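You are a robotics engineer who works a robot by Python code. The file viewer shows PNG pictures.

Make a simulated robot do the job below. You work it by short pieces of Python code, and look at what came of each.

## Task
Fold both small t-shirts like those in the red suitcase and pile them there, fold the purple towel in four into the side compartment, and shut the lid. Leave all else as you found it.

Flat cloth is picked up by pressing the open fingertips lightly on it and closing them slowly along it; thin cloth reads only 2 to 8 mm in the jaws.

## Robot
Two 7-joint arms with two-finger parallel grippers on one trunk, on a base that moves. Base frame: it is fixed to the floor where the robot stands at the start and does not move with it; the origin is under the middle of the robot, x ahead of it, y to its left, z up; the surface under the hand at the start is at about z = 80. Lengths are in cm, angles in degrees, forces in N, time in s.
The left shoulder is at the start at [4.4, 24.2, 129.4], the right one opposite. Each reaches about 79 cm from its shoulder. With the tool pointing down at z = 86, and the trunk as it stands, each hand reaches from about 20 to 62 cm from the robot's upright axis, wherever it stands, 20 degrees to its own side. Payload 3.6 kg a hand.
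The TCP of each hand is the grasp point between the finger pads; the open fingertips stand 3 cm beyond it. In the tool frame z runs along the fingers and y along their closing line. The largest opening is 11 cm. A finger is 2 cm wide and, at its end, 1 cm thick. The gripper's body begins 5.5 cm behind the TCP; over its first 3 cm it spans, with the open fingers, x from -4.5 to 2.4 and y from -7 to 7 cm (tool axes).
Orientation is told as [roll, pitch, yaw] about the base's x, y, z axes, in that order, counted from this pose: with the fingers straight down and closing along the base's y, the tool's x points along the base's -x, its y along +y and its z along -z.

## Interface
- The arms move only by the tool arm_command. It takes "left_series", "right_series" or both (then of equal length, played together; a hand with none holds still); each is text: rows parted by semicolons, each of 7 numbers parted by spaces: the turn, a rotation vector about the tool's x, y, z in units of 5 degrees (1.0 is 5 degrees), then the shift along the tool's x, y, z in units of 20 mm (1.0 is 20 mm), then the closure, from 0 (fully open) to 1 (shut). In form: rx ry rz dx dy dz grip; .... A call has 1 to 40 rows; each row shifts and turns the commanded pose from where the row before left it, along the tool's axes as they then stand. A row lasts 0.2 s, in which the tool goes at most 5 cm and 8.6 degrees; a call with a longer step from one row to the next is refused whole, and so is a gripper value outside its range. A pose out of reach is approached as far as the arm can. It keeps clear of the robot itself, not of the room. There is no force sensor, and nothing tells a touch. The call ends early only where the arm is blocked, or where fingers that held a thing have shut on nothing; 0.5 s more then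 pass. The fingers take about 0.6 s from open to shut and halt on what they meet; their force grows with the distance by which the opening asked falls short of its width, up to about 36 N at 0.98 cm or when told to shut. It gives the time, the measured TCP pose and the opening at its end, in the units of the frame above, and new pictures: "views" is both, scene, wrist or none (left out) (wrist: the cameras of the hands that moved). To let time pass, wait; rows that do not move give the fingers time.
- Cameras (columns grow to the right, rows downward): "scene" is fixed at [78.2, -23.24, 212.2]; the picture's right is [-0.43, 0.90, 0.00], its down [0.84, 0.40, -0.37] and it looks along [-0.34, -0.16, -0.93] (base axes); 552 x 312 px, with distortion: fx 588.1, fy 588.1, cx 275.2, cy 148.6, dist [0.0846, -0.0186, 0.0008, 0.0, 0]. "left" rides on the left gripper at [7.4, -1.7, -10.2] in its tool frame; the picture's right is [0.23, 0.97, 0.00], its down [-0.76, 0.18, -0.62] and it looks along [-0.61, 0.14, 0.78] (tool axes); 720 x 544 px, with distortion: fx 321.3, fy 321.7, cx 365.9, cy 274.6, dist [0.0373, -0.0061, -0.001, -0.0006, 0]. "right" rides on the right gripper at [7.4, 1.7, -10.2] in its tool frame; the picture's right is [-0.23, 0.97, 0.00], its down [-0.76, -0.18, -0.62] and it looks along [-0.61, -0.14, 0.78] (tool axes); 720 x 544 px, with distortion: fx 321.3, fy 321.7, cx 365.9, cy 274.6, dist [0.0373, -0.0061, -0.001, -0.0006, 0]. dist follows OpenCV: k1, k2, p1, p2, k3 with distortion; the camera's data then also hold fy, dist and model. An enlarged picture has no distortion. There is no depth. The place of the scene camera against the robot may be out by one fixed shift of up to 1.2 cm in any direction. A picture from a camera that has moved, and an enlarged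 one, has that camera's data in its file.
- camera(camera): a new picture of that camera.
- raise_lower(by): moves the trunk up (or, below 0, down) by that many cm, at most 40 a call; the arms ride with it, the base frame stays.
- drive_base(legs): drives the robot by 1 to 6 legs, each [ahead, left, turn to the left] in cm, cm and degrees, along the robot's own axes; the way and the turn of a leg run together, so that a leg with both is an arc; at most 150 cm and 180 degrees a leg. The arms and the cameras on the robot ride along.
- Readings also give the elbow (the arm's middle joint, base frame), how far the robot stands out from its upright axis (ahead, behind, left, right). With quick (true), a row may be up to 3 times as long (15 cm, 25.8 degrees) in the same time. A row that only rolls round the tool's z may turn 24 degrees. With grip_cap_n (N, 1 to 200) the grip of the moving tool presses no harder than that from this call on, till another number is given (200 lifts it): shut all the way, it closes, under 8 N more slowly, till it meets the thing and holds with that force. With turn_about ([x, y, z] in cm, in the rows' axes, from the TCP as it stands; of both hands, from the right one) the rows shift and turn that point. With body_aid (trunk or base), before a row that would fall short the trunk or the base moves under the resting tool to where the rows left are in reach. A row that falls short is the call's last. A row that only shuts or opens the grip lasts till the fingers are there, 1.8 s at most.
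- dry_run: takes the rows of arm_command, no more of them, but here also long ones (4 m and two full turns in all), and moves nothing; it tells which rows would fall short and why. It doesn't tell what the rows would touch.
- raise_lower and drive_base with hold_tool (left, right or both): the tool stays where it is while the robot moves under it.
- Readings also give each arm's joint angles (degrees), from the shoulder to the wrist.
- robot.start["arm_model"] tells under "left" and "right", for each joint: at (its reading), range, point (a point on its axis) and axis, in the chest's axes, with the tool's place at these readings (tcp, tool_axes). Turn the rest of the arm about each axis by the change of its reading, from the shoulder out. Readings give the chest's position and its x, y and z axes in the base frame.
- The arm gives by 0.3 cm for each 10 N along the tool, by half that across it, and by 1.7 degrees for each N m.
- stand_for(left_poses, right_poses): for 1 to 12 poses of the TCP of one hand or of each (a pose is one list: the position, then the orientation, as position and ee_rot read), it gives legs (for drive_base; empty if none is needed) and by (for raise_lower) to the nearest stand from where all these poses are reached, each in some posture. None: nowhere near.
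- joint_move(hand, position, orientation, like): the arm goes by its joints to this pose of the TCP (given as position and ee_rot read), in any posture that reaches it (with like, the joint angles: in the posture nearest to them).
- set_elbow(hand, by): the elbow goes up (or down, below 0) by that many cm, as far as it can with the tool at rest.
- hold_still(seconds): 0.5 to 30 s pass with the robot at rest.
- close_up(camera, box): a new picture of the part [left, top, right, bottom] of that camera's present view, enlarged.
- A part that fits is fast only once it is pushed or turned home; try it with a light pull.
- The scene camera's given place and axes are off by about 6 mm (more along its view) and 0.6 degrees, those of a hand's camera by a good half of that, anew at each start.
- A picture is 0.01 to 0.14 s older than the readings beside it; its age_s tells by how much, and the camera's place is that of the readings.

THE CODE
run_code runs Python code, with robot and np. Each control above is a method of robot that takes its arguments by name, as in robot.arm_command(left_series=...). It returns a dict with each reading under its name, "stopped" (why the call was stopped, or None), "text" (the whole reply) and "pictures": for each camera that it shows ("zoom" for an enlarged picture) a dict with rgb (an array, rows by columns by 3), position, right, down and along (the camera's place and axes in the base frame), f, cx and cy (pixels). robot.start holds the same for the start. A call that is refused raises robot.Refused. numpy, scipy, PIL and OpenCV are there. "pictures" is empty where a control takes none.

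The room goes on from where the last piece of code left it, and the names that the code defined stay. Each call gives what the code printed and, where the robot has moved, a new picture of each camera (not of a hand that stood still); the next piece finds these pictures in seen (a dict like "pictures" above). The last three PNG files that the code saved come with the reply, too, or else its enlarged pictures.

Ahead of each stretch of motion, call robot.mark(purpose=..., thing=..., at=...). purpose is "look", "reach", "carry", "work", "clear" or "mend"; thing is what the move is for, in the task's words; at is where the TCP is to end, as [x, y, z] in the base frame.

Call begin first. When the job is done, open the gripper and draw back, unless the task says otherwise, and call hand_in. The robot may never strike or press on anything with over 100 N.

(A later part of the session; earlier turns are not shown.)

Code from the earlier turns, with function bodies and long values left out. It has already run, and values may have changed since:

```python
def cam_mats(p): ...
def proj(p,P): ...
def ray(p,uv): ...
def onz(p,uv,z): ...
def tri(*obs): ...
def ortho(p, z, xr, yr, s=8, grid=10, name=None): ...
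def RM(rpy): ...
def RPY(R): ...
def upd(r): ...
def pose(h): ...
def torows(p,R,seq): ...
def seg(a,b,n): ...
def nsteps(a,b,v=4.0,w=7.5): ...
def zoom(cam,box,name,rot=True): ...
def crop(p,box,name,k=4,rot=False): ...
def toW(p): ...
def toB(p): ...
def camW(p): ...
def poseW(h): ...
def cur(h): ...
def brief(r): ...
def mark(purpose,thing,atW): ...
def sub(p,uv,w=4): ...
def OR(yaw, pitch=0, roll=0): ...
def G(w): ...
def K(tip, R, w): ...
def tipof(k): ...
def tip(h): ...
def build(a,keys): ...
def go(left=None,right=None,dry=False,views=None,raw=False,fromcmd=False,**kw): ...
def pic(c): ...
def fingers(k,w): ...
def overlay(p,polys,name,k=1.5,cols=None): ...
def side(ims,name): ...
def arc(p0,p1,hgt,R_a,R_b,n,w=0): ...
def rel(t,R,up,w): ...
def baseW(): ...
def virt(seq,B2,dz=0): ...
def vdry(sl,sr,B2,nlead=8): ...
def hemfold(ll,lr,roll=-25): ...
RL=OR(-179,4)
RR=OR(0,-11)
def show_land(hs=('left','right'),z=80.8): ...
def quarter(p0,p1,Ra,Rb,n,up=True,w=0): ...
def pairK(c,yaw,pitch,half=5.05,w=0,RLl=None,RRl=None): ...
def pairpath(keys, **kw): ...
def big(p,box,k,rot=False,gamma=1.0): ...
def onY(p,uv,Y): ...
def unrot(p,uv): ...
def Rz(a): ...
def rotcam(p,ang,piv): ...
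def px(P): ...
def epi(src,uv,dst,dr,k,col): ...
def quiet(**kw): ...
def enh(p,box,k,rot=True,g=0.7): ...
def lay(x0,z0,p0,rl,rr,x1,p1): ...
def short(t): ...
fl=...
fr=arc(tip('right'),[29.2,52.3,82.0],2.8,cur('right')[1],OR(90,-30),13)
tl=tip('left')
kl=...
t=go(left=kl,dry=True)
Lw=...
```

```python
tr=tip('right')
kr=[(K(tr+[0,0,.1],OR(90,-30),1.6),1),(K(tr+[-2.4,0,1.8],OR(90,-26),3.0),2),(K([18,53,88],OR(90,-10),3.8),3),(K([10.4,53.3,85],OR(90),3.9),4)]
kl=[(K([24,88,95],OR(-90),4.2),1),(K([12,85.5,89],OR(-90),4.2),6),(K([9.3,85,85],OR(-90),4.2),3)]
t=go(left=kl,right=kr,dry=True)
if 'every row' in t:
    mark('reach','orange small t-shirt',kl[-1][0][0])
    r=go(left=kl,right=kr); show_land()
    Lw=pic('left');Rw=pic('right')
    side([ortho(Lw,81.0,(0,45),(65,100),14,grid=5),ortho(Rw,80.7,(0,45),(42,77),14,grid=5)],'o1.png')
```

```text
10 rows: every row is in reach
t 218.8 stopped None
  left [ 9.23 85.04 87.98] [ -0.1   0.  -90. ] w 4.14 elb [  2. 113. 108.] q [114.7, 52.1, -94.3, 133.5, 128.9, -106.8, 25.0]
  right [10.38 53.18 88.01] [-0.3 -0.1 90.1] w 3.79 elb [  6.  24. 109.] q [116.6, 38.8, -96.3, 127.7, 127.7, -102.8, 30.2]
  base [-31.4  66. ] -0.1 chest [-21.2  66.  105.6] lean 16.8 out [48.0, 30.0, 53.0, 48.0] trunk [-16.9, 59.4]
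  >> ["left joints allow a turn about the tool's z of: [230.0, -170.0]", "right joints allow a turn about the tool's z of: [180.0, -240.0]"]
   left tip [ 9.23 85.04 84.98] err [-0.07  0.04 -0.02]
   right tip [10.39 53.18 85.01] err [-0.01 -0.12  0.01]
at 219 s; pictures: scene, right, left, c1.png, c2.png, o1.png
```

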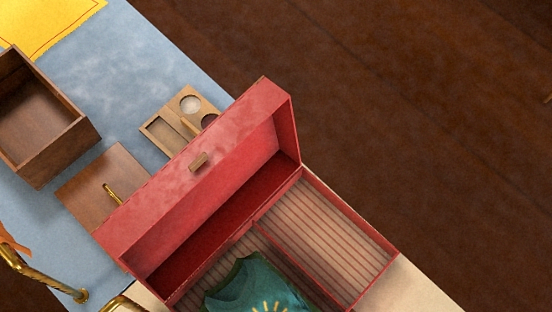

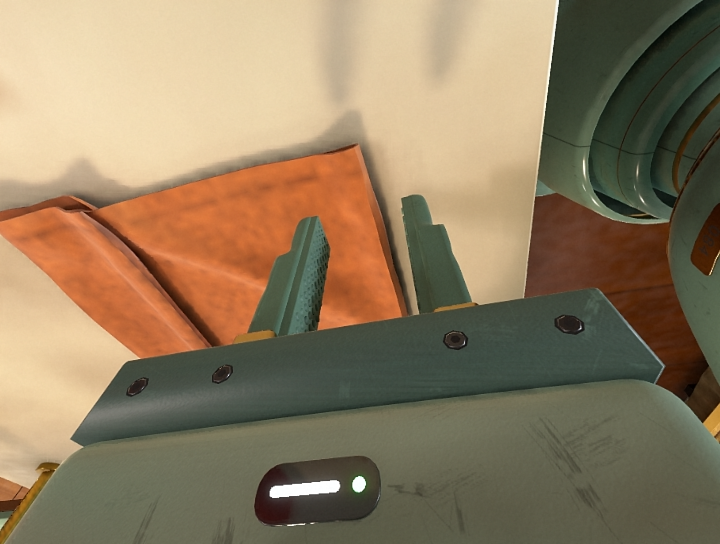

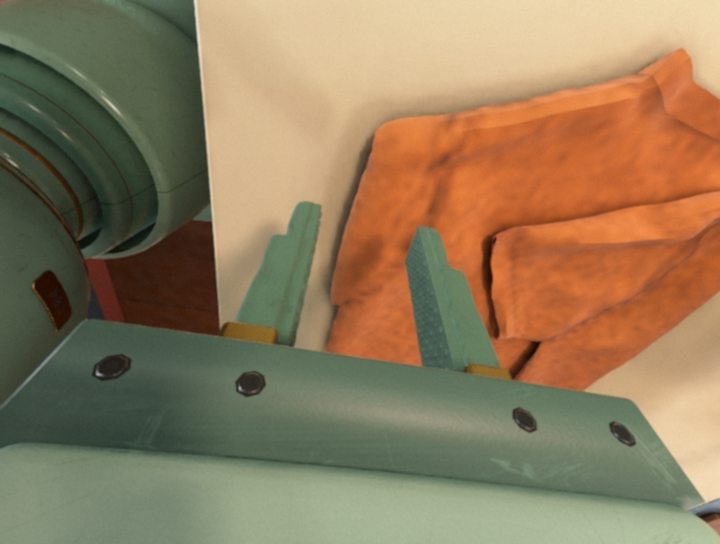

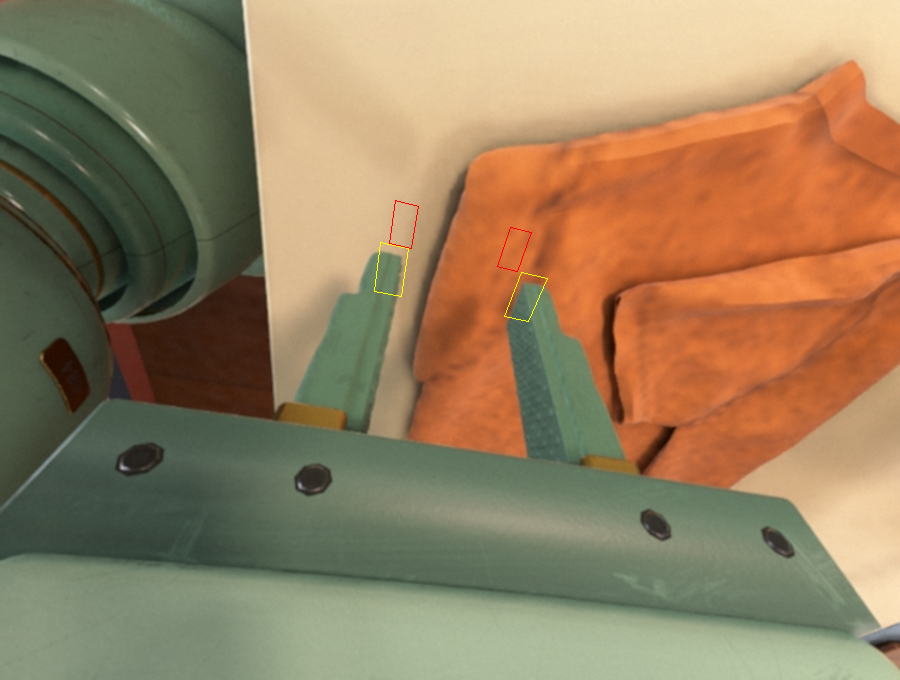

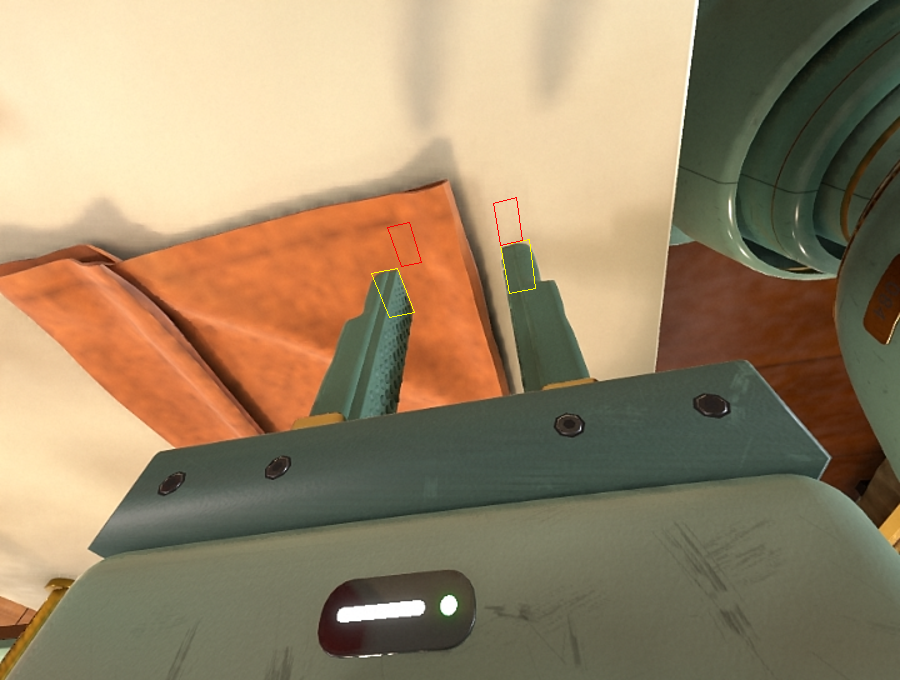

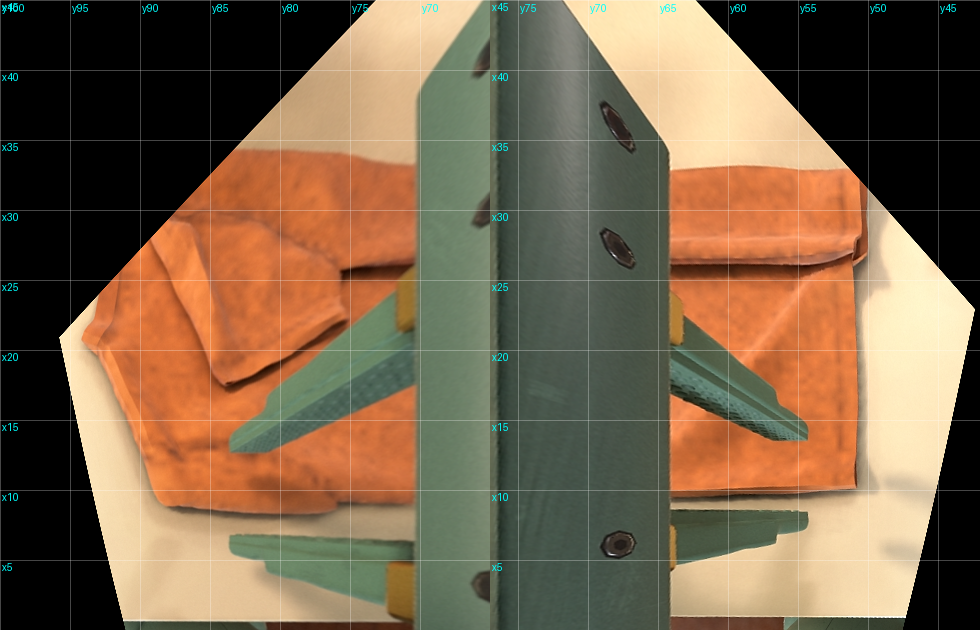

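```python
ZL_,ZR_=79.95,80.15
kl=[(K([9.9,85,81.8],OR(-90),3.8),2),(K([9.9,85,ZL_],OR(-90),3.8),2),(K([11.6,85,ZL_],OR(-90),0),8),(K([11.6,85,ZL_+.01],OR(-90),0),1)]
kr=[(K([11.1,53.3,81.5],OR(90),3.5),2),(K([11.1,53.3,ZR_],OR(90),3.5),2),(K([12.7,53.3,ZR_],OR(90),0),8),(K([12.7,53.3,ZR_+.01],OR(90),0),1)]
r=go(left=kl,right=kr)
if r['stopped'] is None and r['left_grip_width']>0.15 and r['right_grip_width']>0.15:
    fl=arc([11.6,85,80.3],[21.6,85,82.6],4.0,OR(-90),OR(-90,28),12); fr=arc([12.7,53.3,80.5],[20.2,53.3,81.9],2.6,OR(90),OR(90,28),12)
    t=go(left=fl,right=fr,raw=True,dry=True,fromcmd=True)
    if 'every row' in t:
        mark('work','orange small t-shirt',fl[-1][0])
        r=go(left=fl,right=fr,raw=True,fromcmd=True)
        Lw=pic('left');Rw=pic('right')
        side([ortho(Lw,81.3,(0,45),(65,100),14,grid=5),ortho(Rw,81.0,(0,45),(42,77),14,grid=5)],'o1.png')
```

```text
t 221.7 stopped None
  left [11.52 84.89 83.22] [  0.2   0.2 -90. ] w 0.46 elb [  3. 112. 105.] q [106.5, 50.2, -95.6, 128.3, 118.5, -103.6, 20.7]
  right [12.65 53.38 83.44] [ 0.3 -0.4 90. ] w 0.32 elb [  7.  25. 106.] q [109.0, 37.7, -97.7, 122.1, 119.4, -100.3, 25.3]
  base [-31.4  66. ] -0.1 chest [-21.3  66.  105.6] lean 16.8 out [50.0, 30.0, 53.0, 48.0] trunk [-16.9, 59.4]
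  >> ["left joints allow a turn about the tool's z of: [220.0, -160.0]", "right joints allow a turn about the tool's z of: [180.0, -230.0]"]
   left tip [11.53 84.9  80.22] err [-0.07 -0.1   0.26]
   right tip [12.63 53.4  80.44] err [-0.07  0.1   0.28]
12 rows: every row is in reach
t 224.6 stopped None
  left [23.01 84.87 85.3 ] [-27.7   0.1 -90.4] w 0.46 elb [  9. 103. 106.] q [110.0, 28.7, -101.0, 73.7, 159.8, -127.3, -0.2]
  right [21.57 53.35 84.44] [28.1 -0.1 90.2] w 0.3 elb [ 11.  33. 106.] q [109.0, 22.1, -101.0, 74.5, 158.7, -121.9, 3.5]
  base [-31.4  66. ] -0.1 chest [-21.2  66.  105.6] lean 16.8 out [68.0, 30.0, 44.0, 41.0] trunk [-16.9, 59.4]
  >> ["left joints allow a turn about the tool's z of: [190.0, -180.0]", "right joints allow a turn about the tool's z of: [180.0, -200.0]"]
   left tip [21.62 84.88 82.64] err [ 0.02 -0.12  0.04]
   right tip [20.16 53.35 81.79] err [-0.04  0.05 -0.11]
at 225 s; pictures: scene, right, left, o1.png
```

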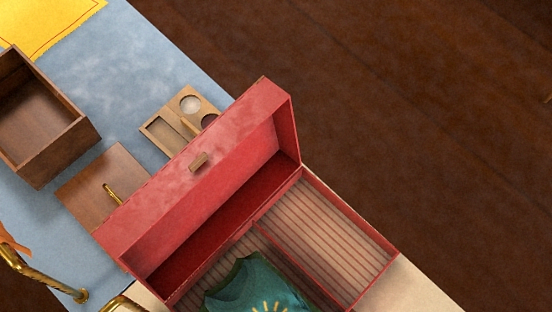

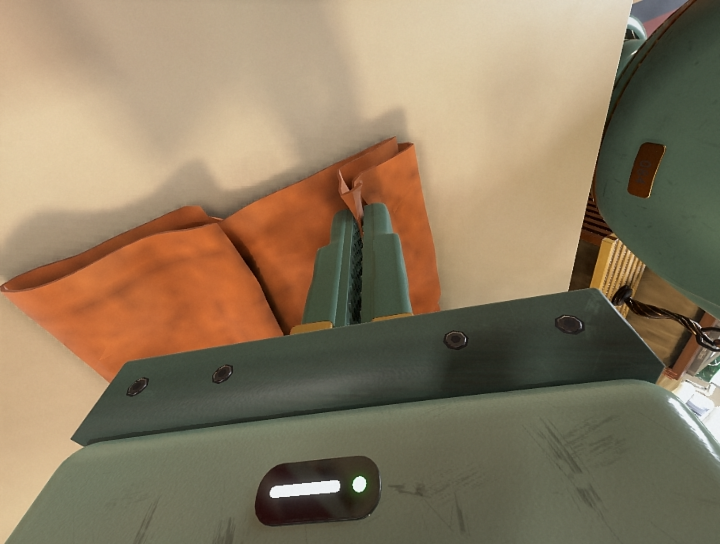

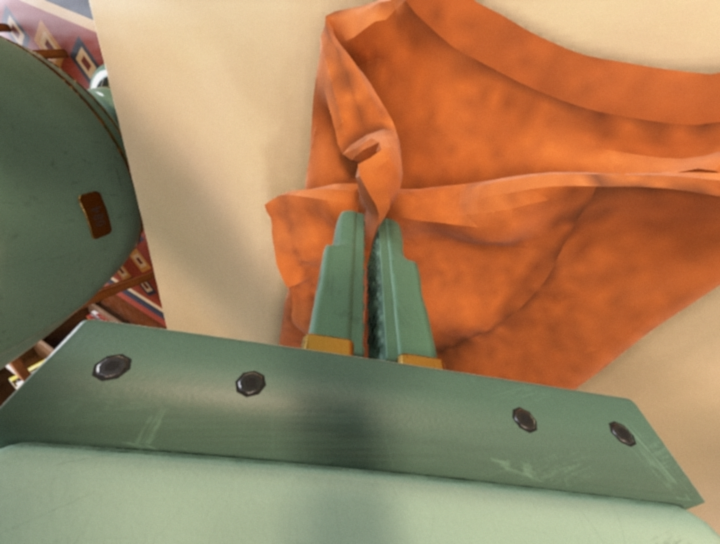

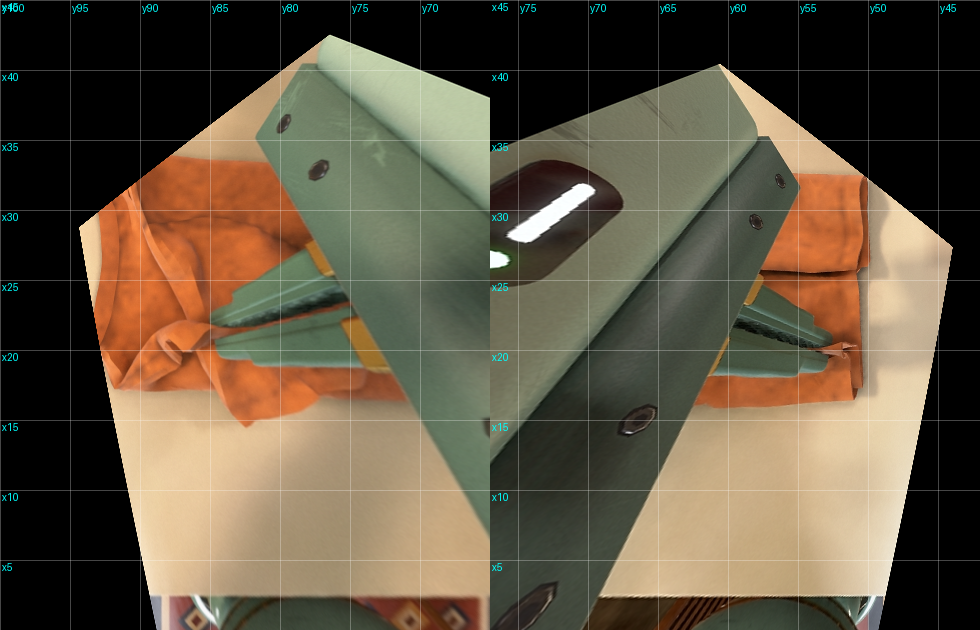

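```python
tl=tip('left');tr=tip('right')
kl=[(K(tl+[0,0,.1],OR(-90,28),1.7),1),(K(tl+[2.2,0,1.8],OR(-90,20),3.0),2),(K([21,83.5,89],OR(-90,8),3.4),3),(K([15.5,82,86],OR(-90),3.6),3)]
kr=[(K(tr+[0,0,.2],OR(90,28),1.6),1),(K(tr+[2.4,0,1.8],OR(90,20),3.0),2),(K([22,52,89],OR(80,4),3.8),3),(K([20,51,92],OR(62,-6),4),3)]
t=go(left=kl,right=kr,dry=True)
if 'every row' in t:
    mark('reach','orange small t-shirt',kl[-1][0][0])
    Lw_a=Lw
    r=go(left=kl,right=kr); show_land(('left',),z=81)
    Lw=pic('left');Rw=pic('right')
    side([ortho(Lw,81.3,(0,45),(65,100),14,grid=5),ortho(Rw,81.0,(0,45),(42,100),14,grid=5)],'o1.png')
```

```text
9 rows: every row is in reach
t 227.0 stopped None
  left [15.54 82.03 89.05] [ -0.2  -0.1 -89.8] w 3.55 elb [  5. 109. 109.] q [115.6, 42.5, -94.5, 118.0, 130.7, -107.1, 19.4]
  right [19.8  51.01 95.  ] [-5.2 -2.7 61.8] w 3.84 elb [  5.  25. 114.] q [128.4, 38.0, -99.9, 109.9, 134.0, -103.7, 41.3]
  base [-31.4  65.9] -0.1 chest [-21.2  66.  105.6] lean 16.8 out [57.0, 30.0, 49.0, 48.0] trunk [-16.9, 59.4]
  >> ["left joints allow a turn about the tool's z of: [230.0, -190.0]", "right joints allow a turn about the tool's z of: [160.0, -250.0]"]
   left tip [15.53 82.02 86.05] err [0.03 0.02 0.05]
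   right tip [20.11 51.01 92.02] err [0.11 0.01 0.02]
at 227 s; pictures: scene, right, left, c1.png, o1.png
```

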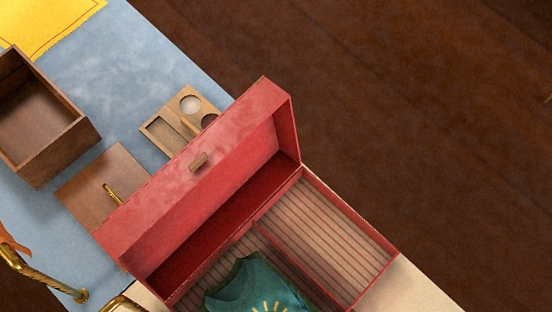

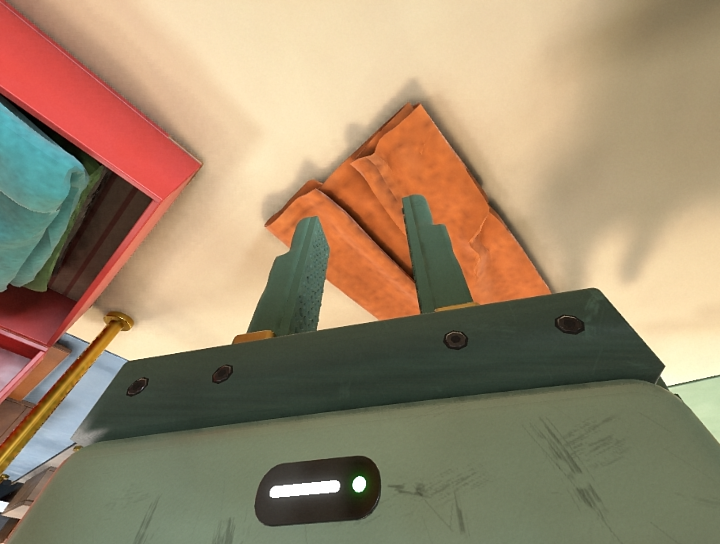

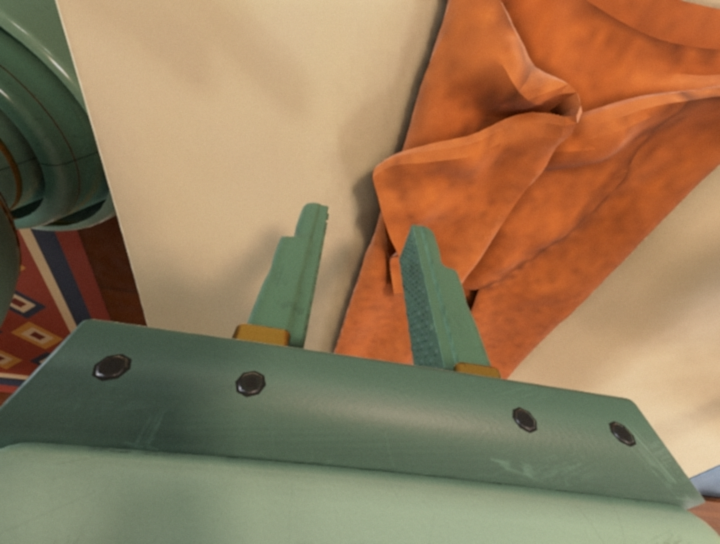

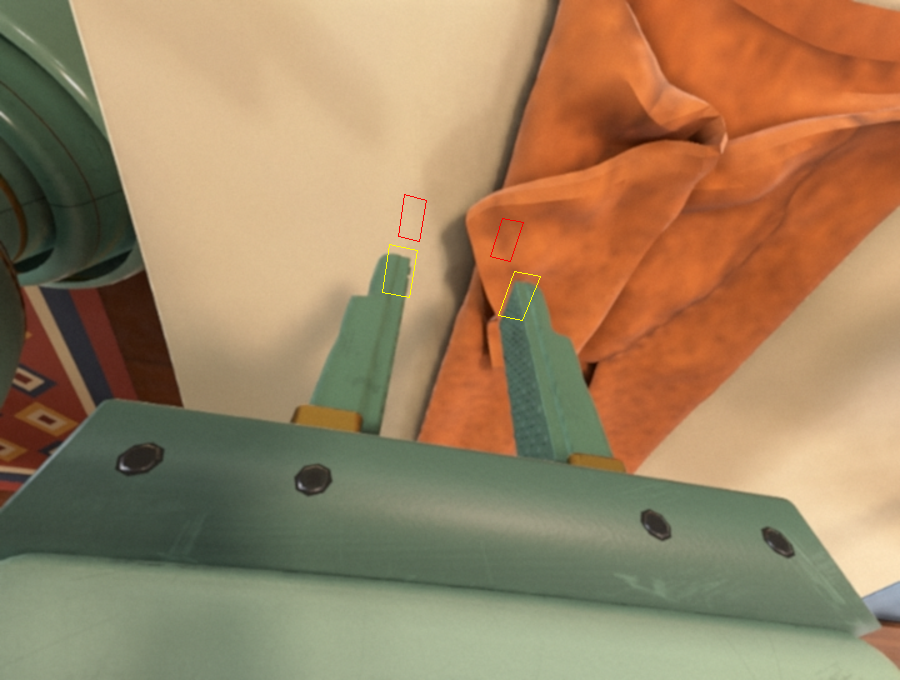

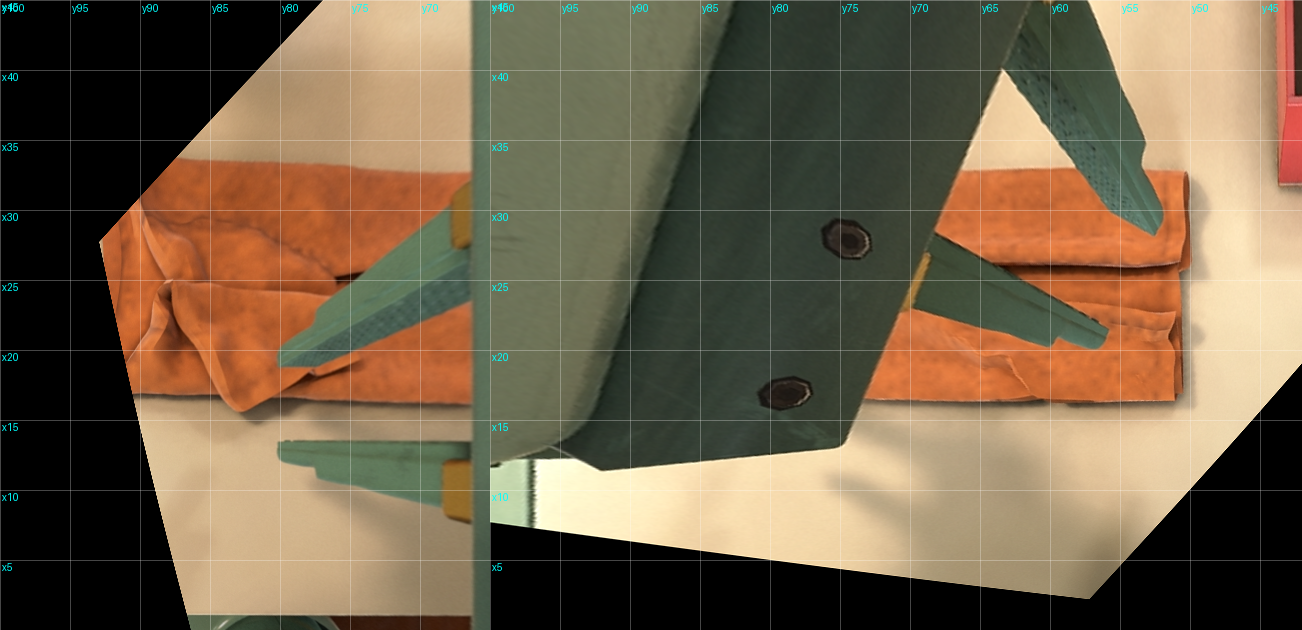

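```python
kl=[(K([17.0,83.1,83.3],OR(-90),3.8),2),(K([17.0,83.1,81.7],OR(-90),3.8),2),(K([16.5,83.1,81.7],OR(-90),0),7),(K([16.5,83.1,81.71],OR(-90),0),1),(K([18,83.2,85.5],OR(-90),0),3)]
r=go(left=kl)
ZL=camW(zoom('left',[280,40,620,340],'z1.png',rot=False))
```

```text
t 241.3 stopped None
  left [18.06 83.15 88.5 ] [  0.2   0.  -89.9] w 0.26 elb [  5. 109. 108.] q [113.9, 42.7, -94.0, 113.0, 129.3, -107.6, 14.5]
  right [19.77 51.   94.98] [-5.2 -2.7 61.9] w 3.84 elb [  5.  25. 114.] q [128.3, 38.1, -99.8, 110.0, 133.9, -103.7, 41.1]
  base [-31.4  65.9] -0.1 chest [-21.2  66.  105.6] lean 16.8 out [57.0, 30.0, 49.0, 48.0] trunk [-16.9, 59.4]
  >> ["left joints allow a turn about the tool's z of: [220.0, -190.0]"]
   left tip [18.07 83.15 85.5 ] err [ 0.07 -0.05  0.  ]
at 241 s; pictures: scene, left, z1.png
```

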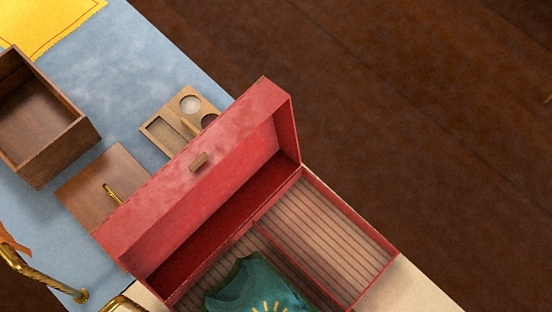

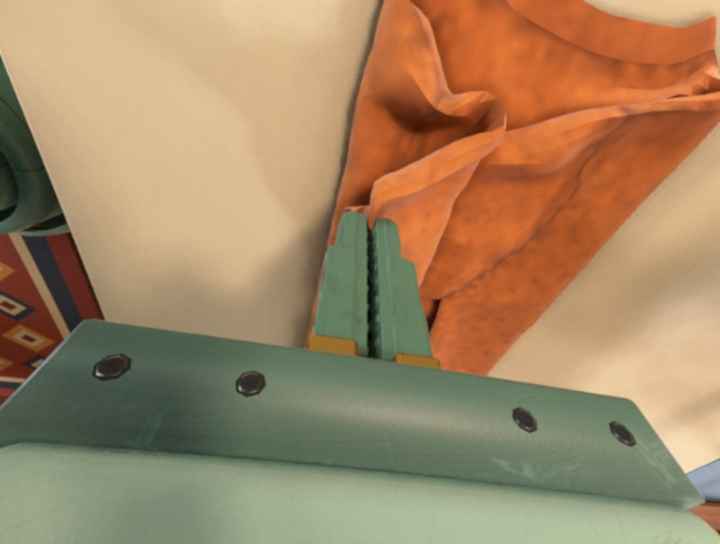

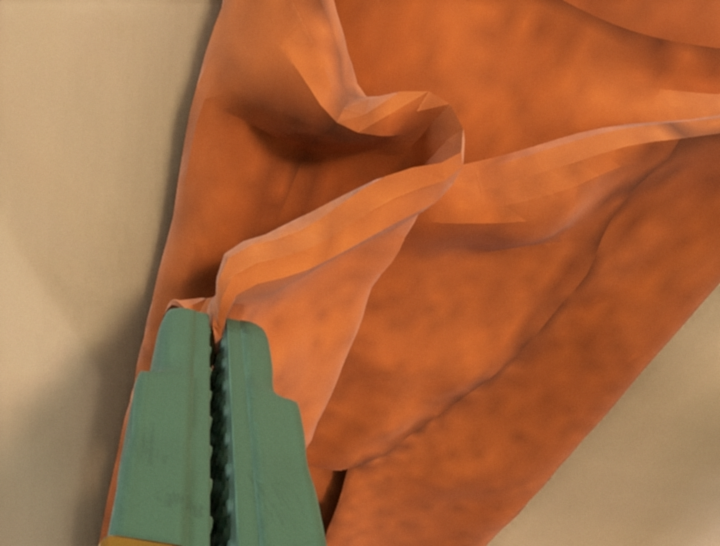

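```python
kl=[(K([21,83.2,88],OR(-90,5),0),2),(K([25.5,83,88.3],OR(-90,12),0),2),(K([29,82.8,86],OR(-90,18),0),2),(K([30.8,82.8,82.9],OR(-90,20),0),3)]
t=go(left=kl,dry=True)
if 'every row' in t:
    mark('work','orange small t-shirt',kl[-1][0][0])
    r=go(left=kl); Lw=pic('left'); ortho(Lw,81.7,(5,45),(65,100),16,grid=5,name='o1.png')
```

```text
9 rows: every row is in reach
t 243.6 stopped None
  left [31.8  82.79 85.66] [-20.2   0.  -90. ] w 0.26 elb [ 12.  94. 105.] q [107.7, 12.5, -96.7, 41.7, 152.9, -130.8, -12.7]
  right [19.77 51.   94.99] [-5.2 -2.7 61.9] w 3.84 elb [  5.  25. 114.] q [128.3, 38.0, -99.8, 110.0, 133.9, -103.7, 41.1]
  base [-31.4  65.9] -0.1 chest [-21.2  66.  105.6] lean 16.8 out [75.0, 30.0, 35.0, 48.0] trunk [-16.9, 59.4]
  >> ["left joints allow a turn about the tool's z of: [180.0, -190.0]"]
   left tip [30.77 82.79 82.84] err [-0.03 -0.01 -0.06]
at 244 s; pictures: scene, left, o1.png
```

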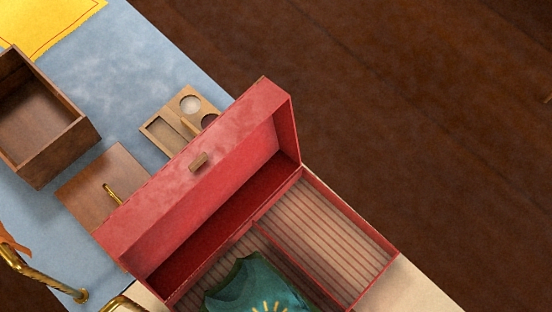

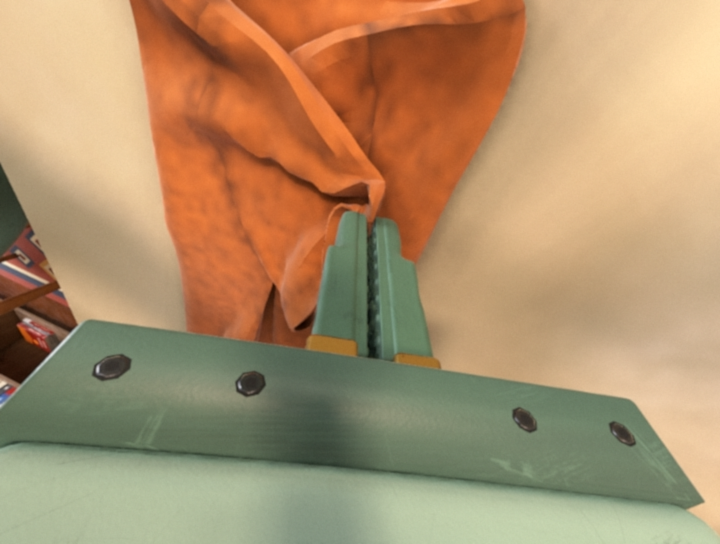

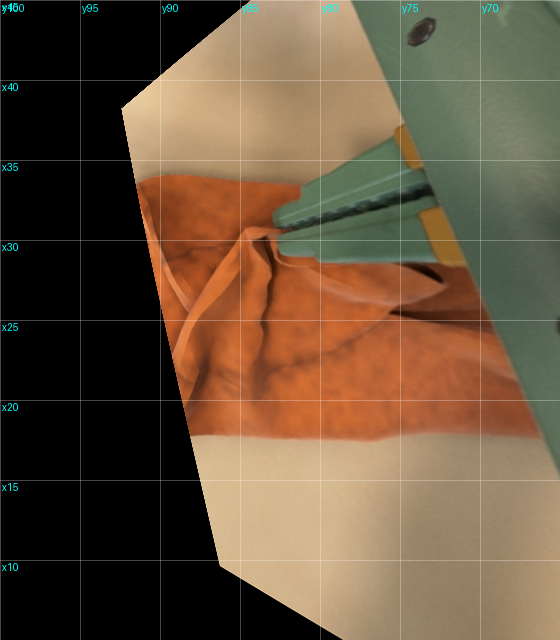

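```python
tl=tip('left')
kl=[(K(tl+[0,0,.1],OR(-90,20),2.0),1),(K([34,82.3,83.2],OR(-90,8),2.2),3),(K([33,81,88],OR(-90,0),3),2),(K([20,78,95],OR(-100,0),4),4)]
kr=[(K([20,51,92],OR(62,-6),4),1),(K([12,50,93],OR(30,-8),4),9)]
t=go(left=kl,right=kr,dry=True)
if 'every row' in t:
    mark('clear','orange small t-shirt',kl[-1][0][0])
    r=go(left=kl,right=kr)
    mark('reach','orange small t-shirt',[29.5,52,87])
    r=upd(robot.drive_base(legs=[[8.2,1.0,0]])); brief(r)
    Lw=pic('left');Rw=pic('right')
    side([ortho(Lw,81.3,(5,45),(45,100),14,grid=5),ortho(Rw,81.0,(5,45),(42,80),14,grid=5)],'o1.png')
```

```text
10 rows: every row is in reach
t 246.3 stopped None
  left [19.93 78.06 97.98] [   0.2    0.3 -100.3] w 4.05 elb [  7. 104. 115.] q [127.6, 31.2, -94.8, 100.9, 145.5, -113.5, 6.3]
  right [11.53 50.   96.04] [-3.9 -7.  30.3] w 3.84 elb [  1.  22. 118.] q [140.6, 44.0, -106.1, 129.4, 134.9, -96.3, 80.5]
  base [-31.4  66. ] -0.1 chest [-21.3  66.  105.6] lean 16.8 out [57.0, 30.0, 44.0, 51.0] trunk [-16.9, 59.4]
  >> ["left joints allow a turn about the tool's z of: [220.0, -200.0]", "right joints allow a turn about the tool's z of: [110.0, -300.0]"]
   left tip [19.94 78.08 94.98] err [-0.06  0.08 -0.02]
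   right tip [11.95 50.01 93.07] err [-0.05  0.01  0.07]
t 248.2 stopped None
  left [28.31 79.06 97.98] [   0.2    0.3 -100.4] w 4.05 elb [ 15. 105. 115.] q [127.6, 31.2, -94.8, 100.8, 145.6, -113.5, 6.3]
  right [19.85 51.04 96.05] [-3.9 -6.9 30.3] w 3.84 elb [ 10.  23. 118.] q [140.5, 44.0, -106.1, 129.4, 134.9, -96.3, 80.5]
  base [-23.3  66.8] -0.3 chest [-12.9  67.1 105.6] lean 16.8 out [57.0, 32.0, 44.0, 51.0] trunk [-16.9, 59.4]
at 248 s; pictures: scene, right, left, o1.png
```

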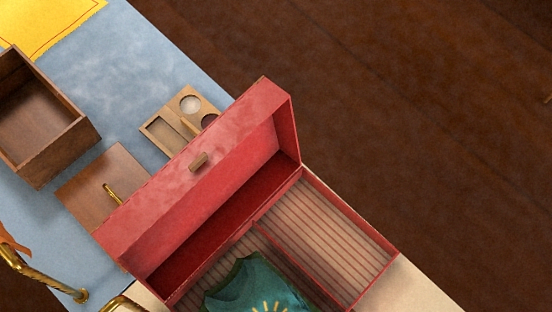

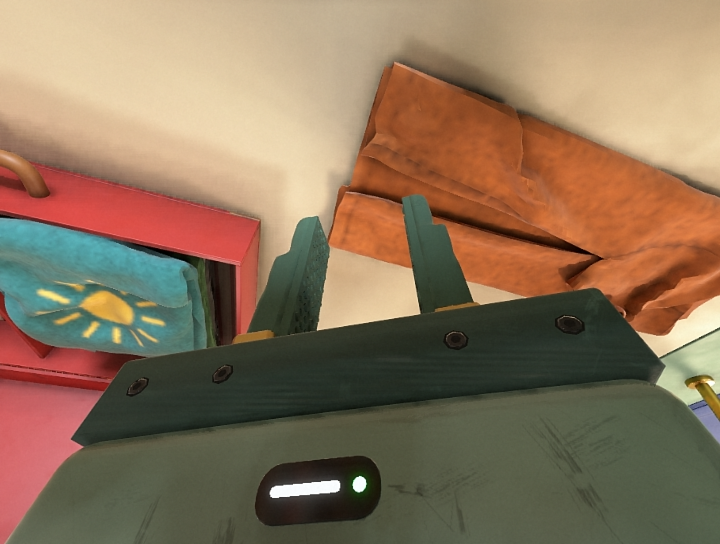

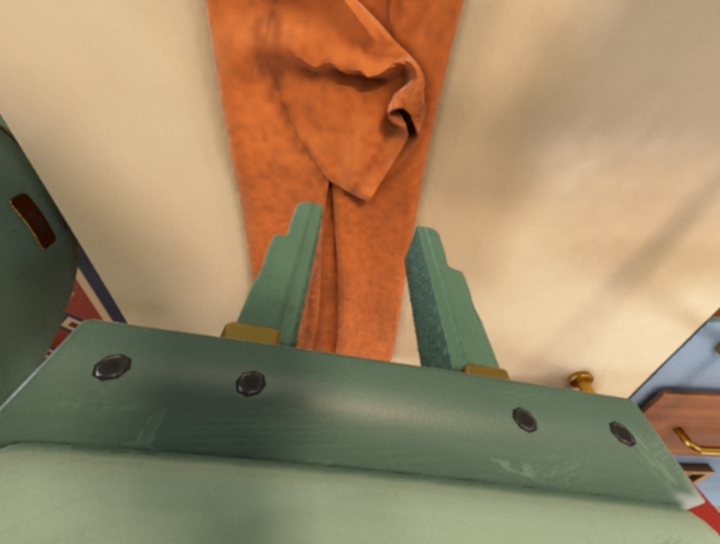

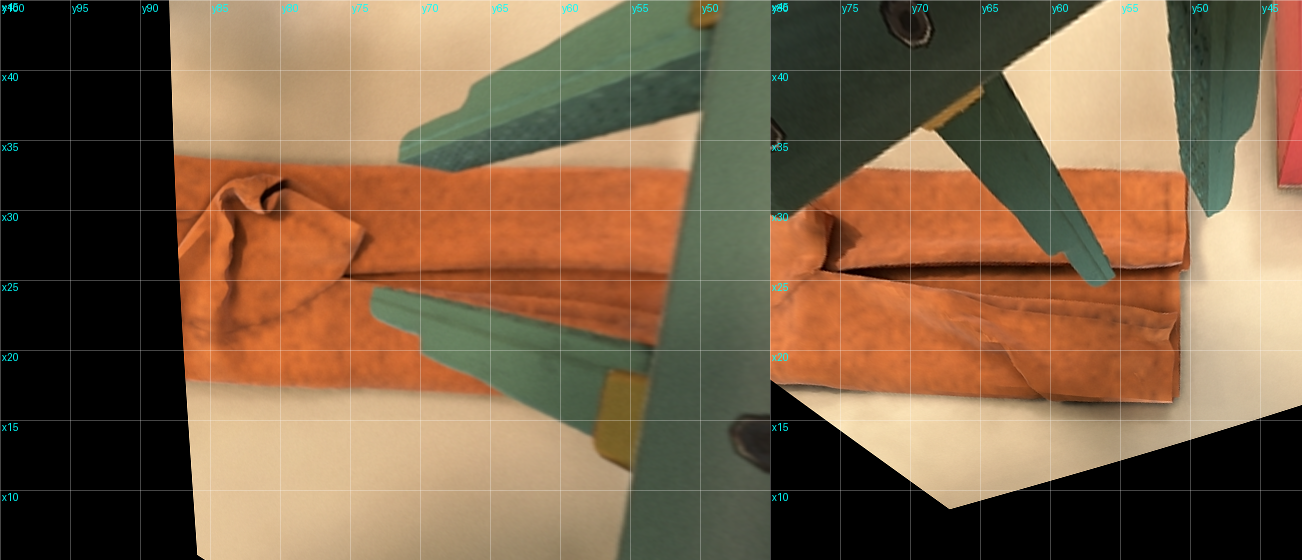

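```python
kl=[(K([32,63,93],OR(-145,3),4),6),(K([29.8,51.8,87],RL,4),5),(K([29.8,51.8,83.5],RL,4),2)]
kr=[(K([18.5,50,91],OR(12,-13),4),6),(K([19.3,52,87],RR,4),5),(K([19.3,52,83.5],RR,4),2)]
t=go(left=kl+[(K([29.8,51.8,79.8],RL,4),2)],right=kr+[(K([19.3,52,80.3],RR,4),2)],dry=True)
if 'every row' in t:
    r=go(left=kl,right=kr); show_land()
```

```text
15 rows: every row is in reach
t 251.6 stopped None
  left [29.94 51.78 86.44] [   0.    -3.9 -179. ] w 4.05 elb [ 17.  77. 103.] q [101.6, -22.1, -78.3, 44.6, 121.7, -120.6, -71.7]
  right [18.74 51.96 86.36] [  0.  -11.2  -0. ] w 3.84 elb [ 13.  25. 115.] q [132.0, 40.0, -116.5, 136.8, 108.7, -83.3, 119.1]
  base [-23.3  66.8] -0.3 chest [-12.9  67.1 105.6] lean 16.8 out [64.0, 32.0, 31.0, 50.0] trunk [-16.9, 59.4]
  >> ["left joints allow a turn about the tool's z of: [100.0, -250.0]", "right joints allow a turn about the tool's z of: [60.0, -330.0]"]
   left tip [29.73 51.78 83.45] err [-0.07 -0.02 -0.05]
   right tip [19.32 51.96 83.42] err [ 0.02 -0.04 -0.08]
at 252 s; pictures: scene, right, left, c1.png, c2.png
```

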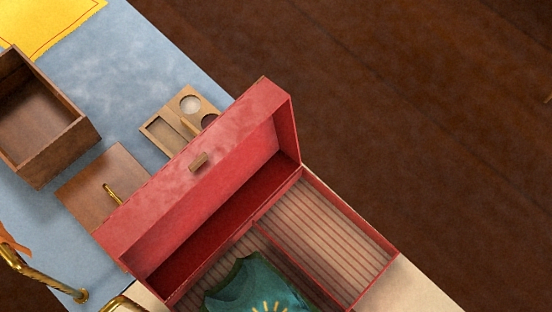

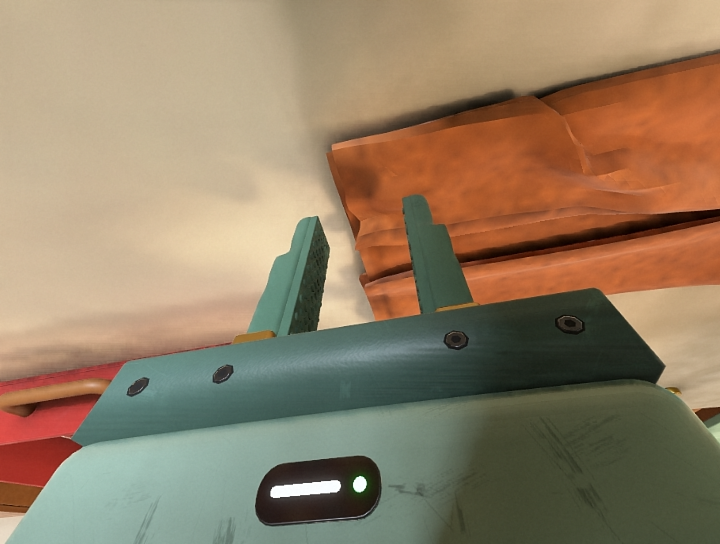

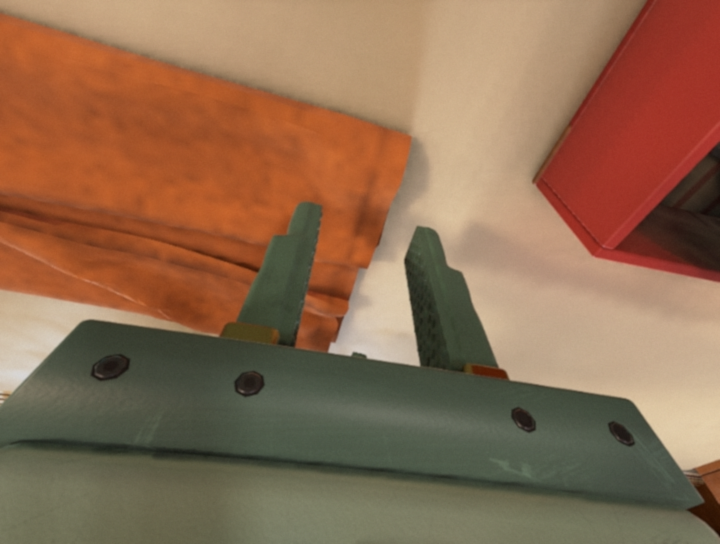

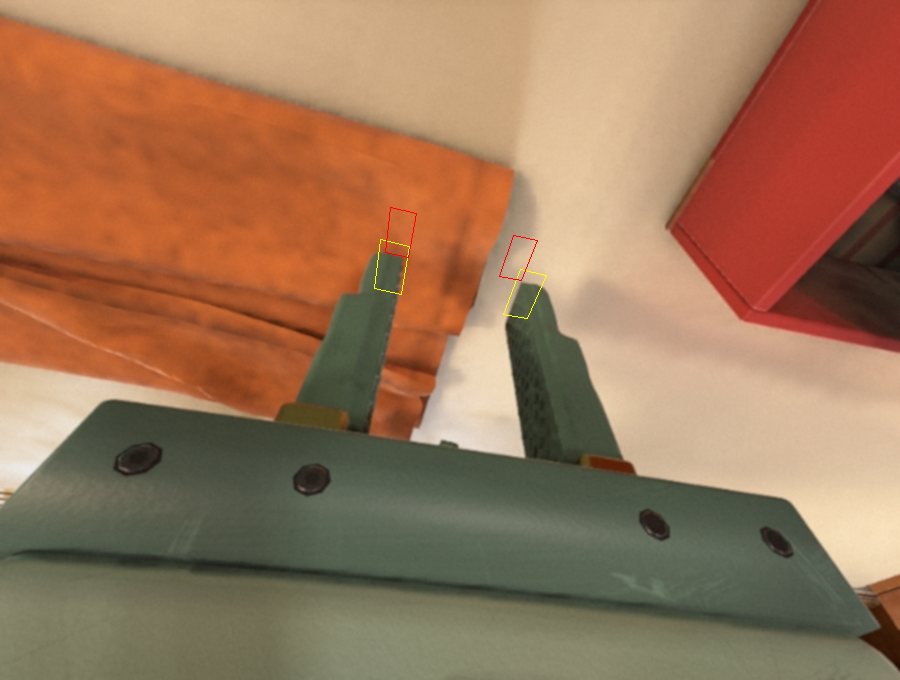

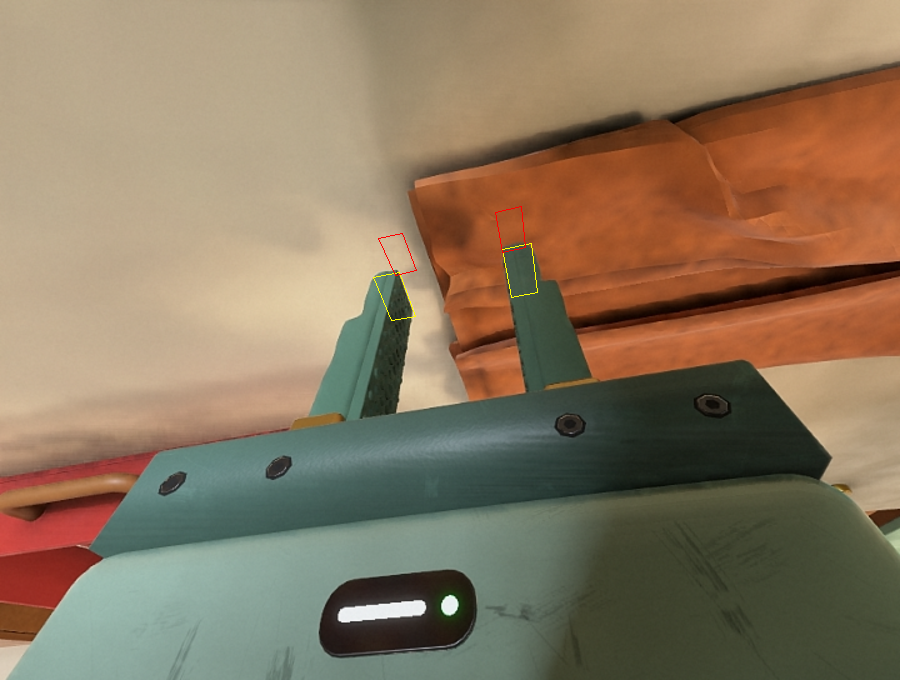

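```python
zl,zr=79.8,80.25
kl=[(K([29.8,51.9,81.2],RL,4.3),1),(K([29.8,51.9,zl],RL,4.3),2),(K([29.8,53.9,zl],RL,0),8),(K([29.8,53.9,zl+.01],RL,0),1)]
kr=[(K([19.3,52.1,81.5],RR,4.3),1),(K([19.3,52.1,zr],RR,4.3),2),(K([19.3,54.1,zr],RR,0),8),(K([19.3,54.1,zr+.01],RR,0),1)]
r=go(left=kl,right=kr)
if r['stopped'] is None and min(r['left_grip_width'],r['right_grip_width'])>0.25:
    sl=quarter([29.8,53.9,80.3],[30.2,63.5,92.3],RL,RL,7); sr=quarter([19.3,54.1,80.7],[19.7,63.6,92.5],RR,RR,7)
    t=go(left=sl,right=sr,raw=True,dry=True,fromcmd=True)
    if 'every row' in t:
        mark('work','orange small t-shirt',[31,90,86])
        r=go(left=sl,right=sr,raw=True,fromcmd=True)
```

```text
t 254.3 stopped None
  left [29.9  53.83 83.18] [  -0.1   -3.9 -179.2] w 0.34 elb [ 18.  79. 101.] q [97.1, -17.0, -79.7, 51.9, 118.1, -118.2, -71.5]
  right [18.68 54.12 83.66] [  0.3 -11.1   0.2] w 0.77 elb [ 15.  27. 113.] q [127.0, 34.8, -117.2, 134.7, 103.0, -81.6, 123.1]
  base [-23.3  66.8] -0.3 chest [-13.   67.1 105.6] lean 16.8 out [64.0, 32.0, 31.0, 47.0] trunk [-16.9, 59.4]
  >> ["left joints allow a turn about the tool's z of: [100.0, -260.0]", "right joints allow a turn about the tool's z of: [50.0, -300.0]"]
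   left tip [29.7  53.83 80.19] err [-0.1  -0.07  0.38]
   right tip [19.26 54.13 80.72] err [-0.04  0.03  0.46]
7 rows: every row is in reach
t 256.2 stopped None
  left [30.45 63.46 95.34] [  -0.1   -4.1 -179.1] w 0.34 elb [ 20.  89. 108.] q [111.6, 1.8, -78.9, 72.8, 142.3, -129.9, -59.6]
  right [19.16 63.62 95.52] [ -0.  -10.8  -0.2] w 0.66 elb [ 14.  36. 122.] q [142.6, 18.0, -106.0, 120.3, 132.2, -85.5, 121.1]
  base [-23.3  66.8] -0.3 chest [-12.9  67.  105.6] lean 16.8 out [64.0, 32.0, 30.0, 38.0] trunk [-16.9, 59.4]
  >> ["left joints allow a turn about the tool's z of: [130.0, -260.0]", "right joints allow a turn about the tool's z of: [80.0, -340.0]"]
   left tip [30.23 63.46 92.35] err [ 0.03 -0.04  0.05]
   right tip [19.72 63.62 92.57] err [0.02 0.02 0.07]
at 256 s; pictures: scene, right, left
```

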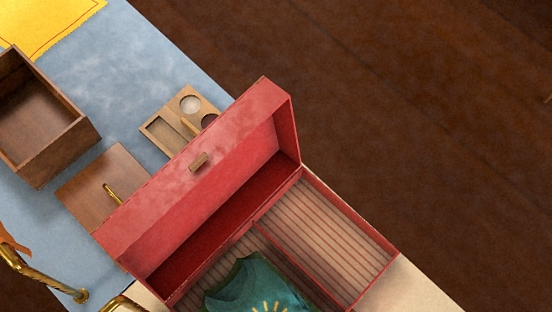

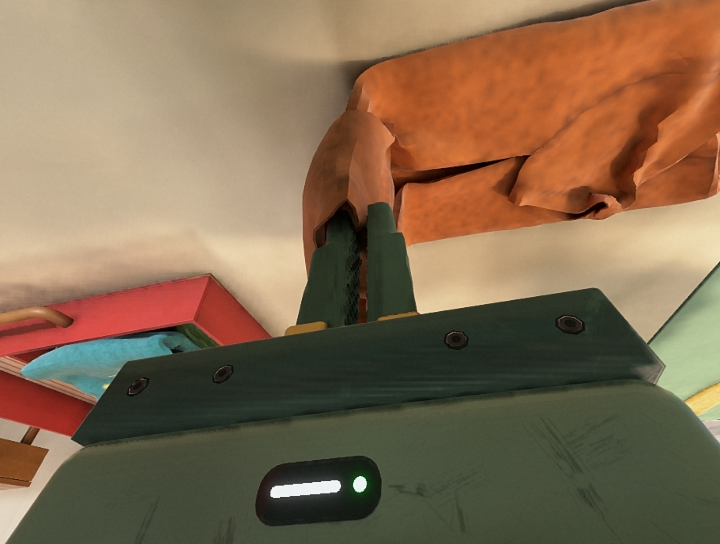

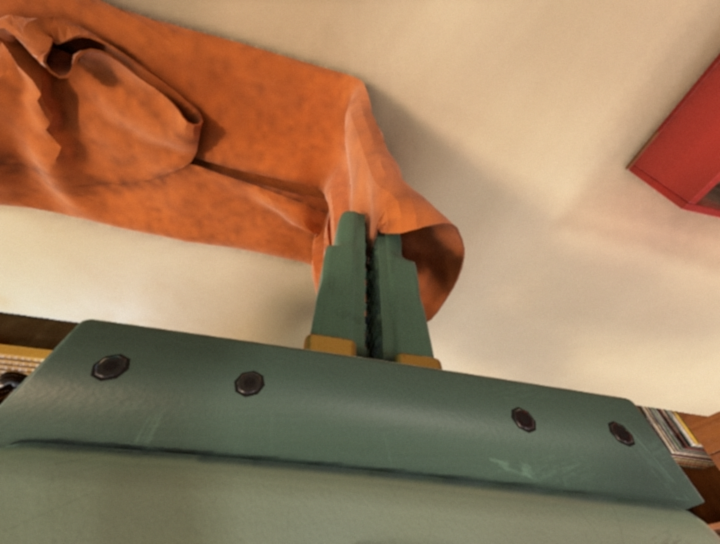

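```python
r=upd(robot.drive_base(legs=[[0,19,0]])); brief(r); print(tip('left'),tip('right'))
Lw=pic('left');Rw=pic('right')
side([ortho(Lw,80.7,(5,45),(62,102),12,grid=5),ortho(Rw,80.7,(5,45),(62,102),12,grid=5)],'o1.png')
```

```text
t 258.7 stopped None
  left [30.48 82.04 95.31] [  -0.1   -4.1 -179.2] w 0.34 elb [ 20. 108. 108.] q [111.6, 1.7, -78.9, 72.7, 142.2, -129.9, -59.7]
  right [19.19 82.18 95.49] [ -0.  -10.9  -0.2] w 0.66 elb [ 14.  54. 122.] q [142.5, 18.1, -106.0, 120.4, 132.0, -85.4, 121.1]
  base [-23.   86.1] -0.4 chest [-12.9  85.7 105.6] lean 16.8 out [64.0, 32.0, 30.0, 38.0] trunk [-16.9, 59.4]
[30.26 82.05 92.32] [19.75 82.18 92.54]
at 259 s; pictures: scene, right, left, o1.png
```

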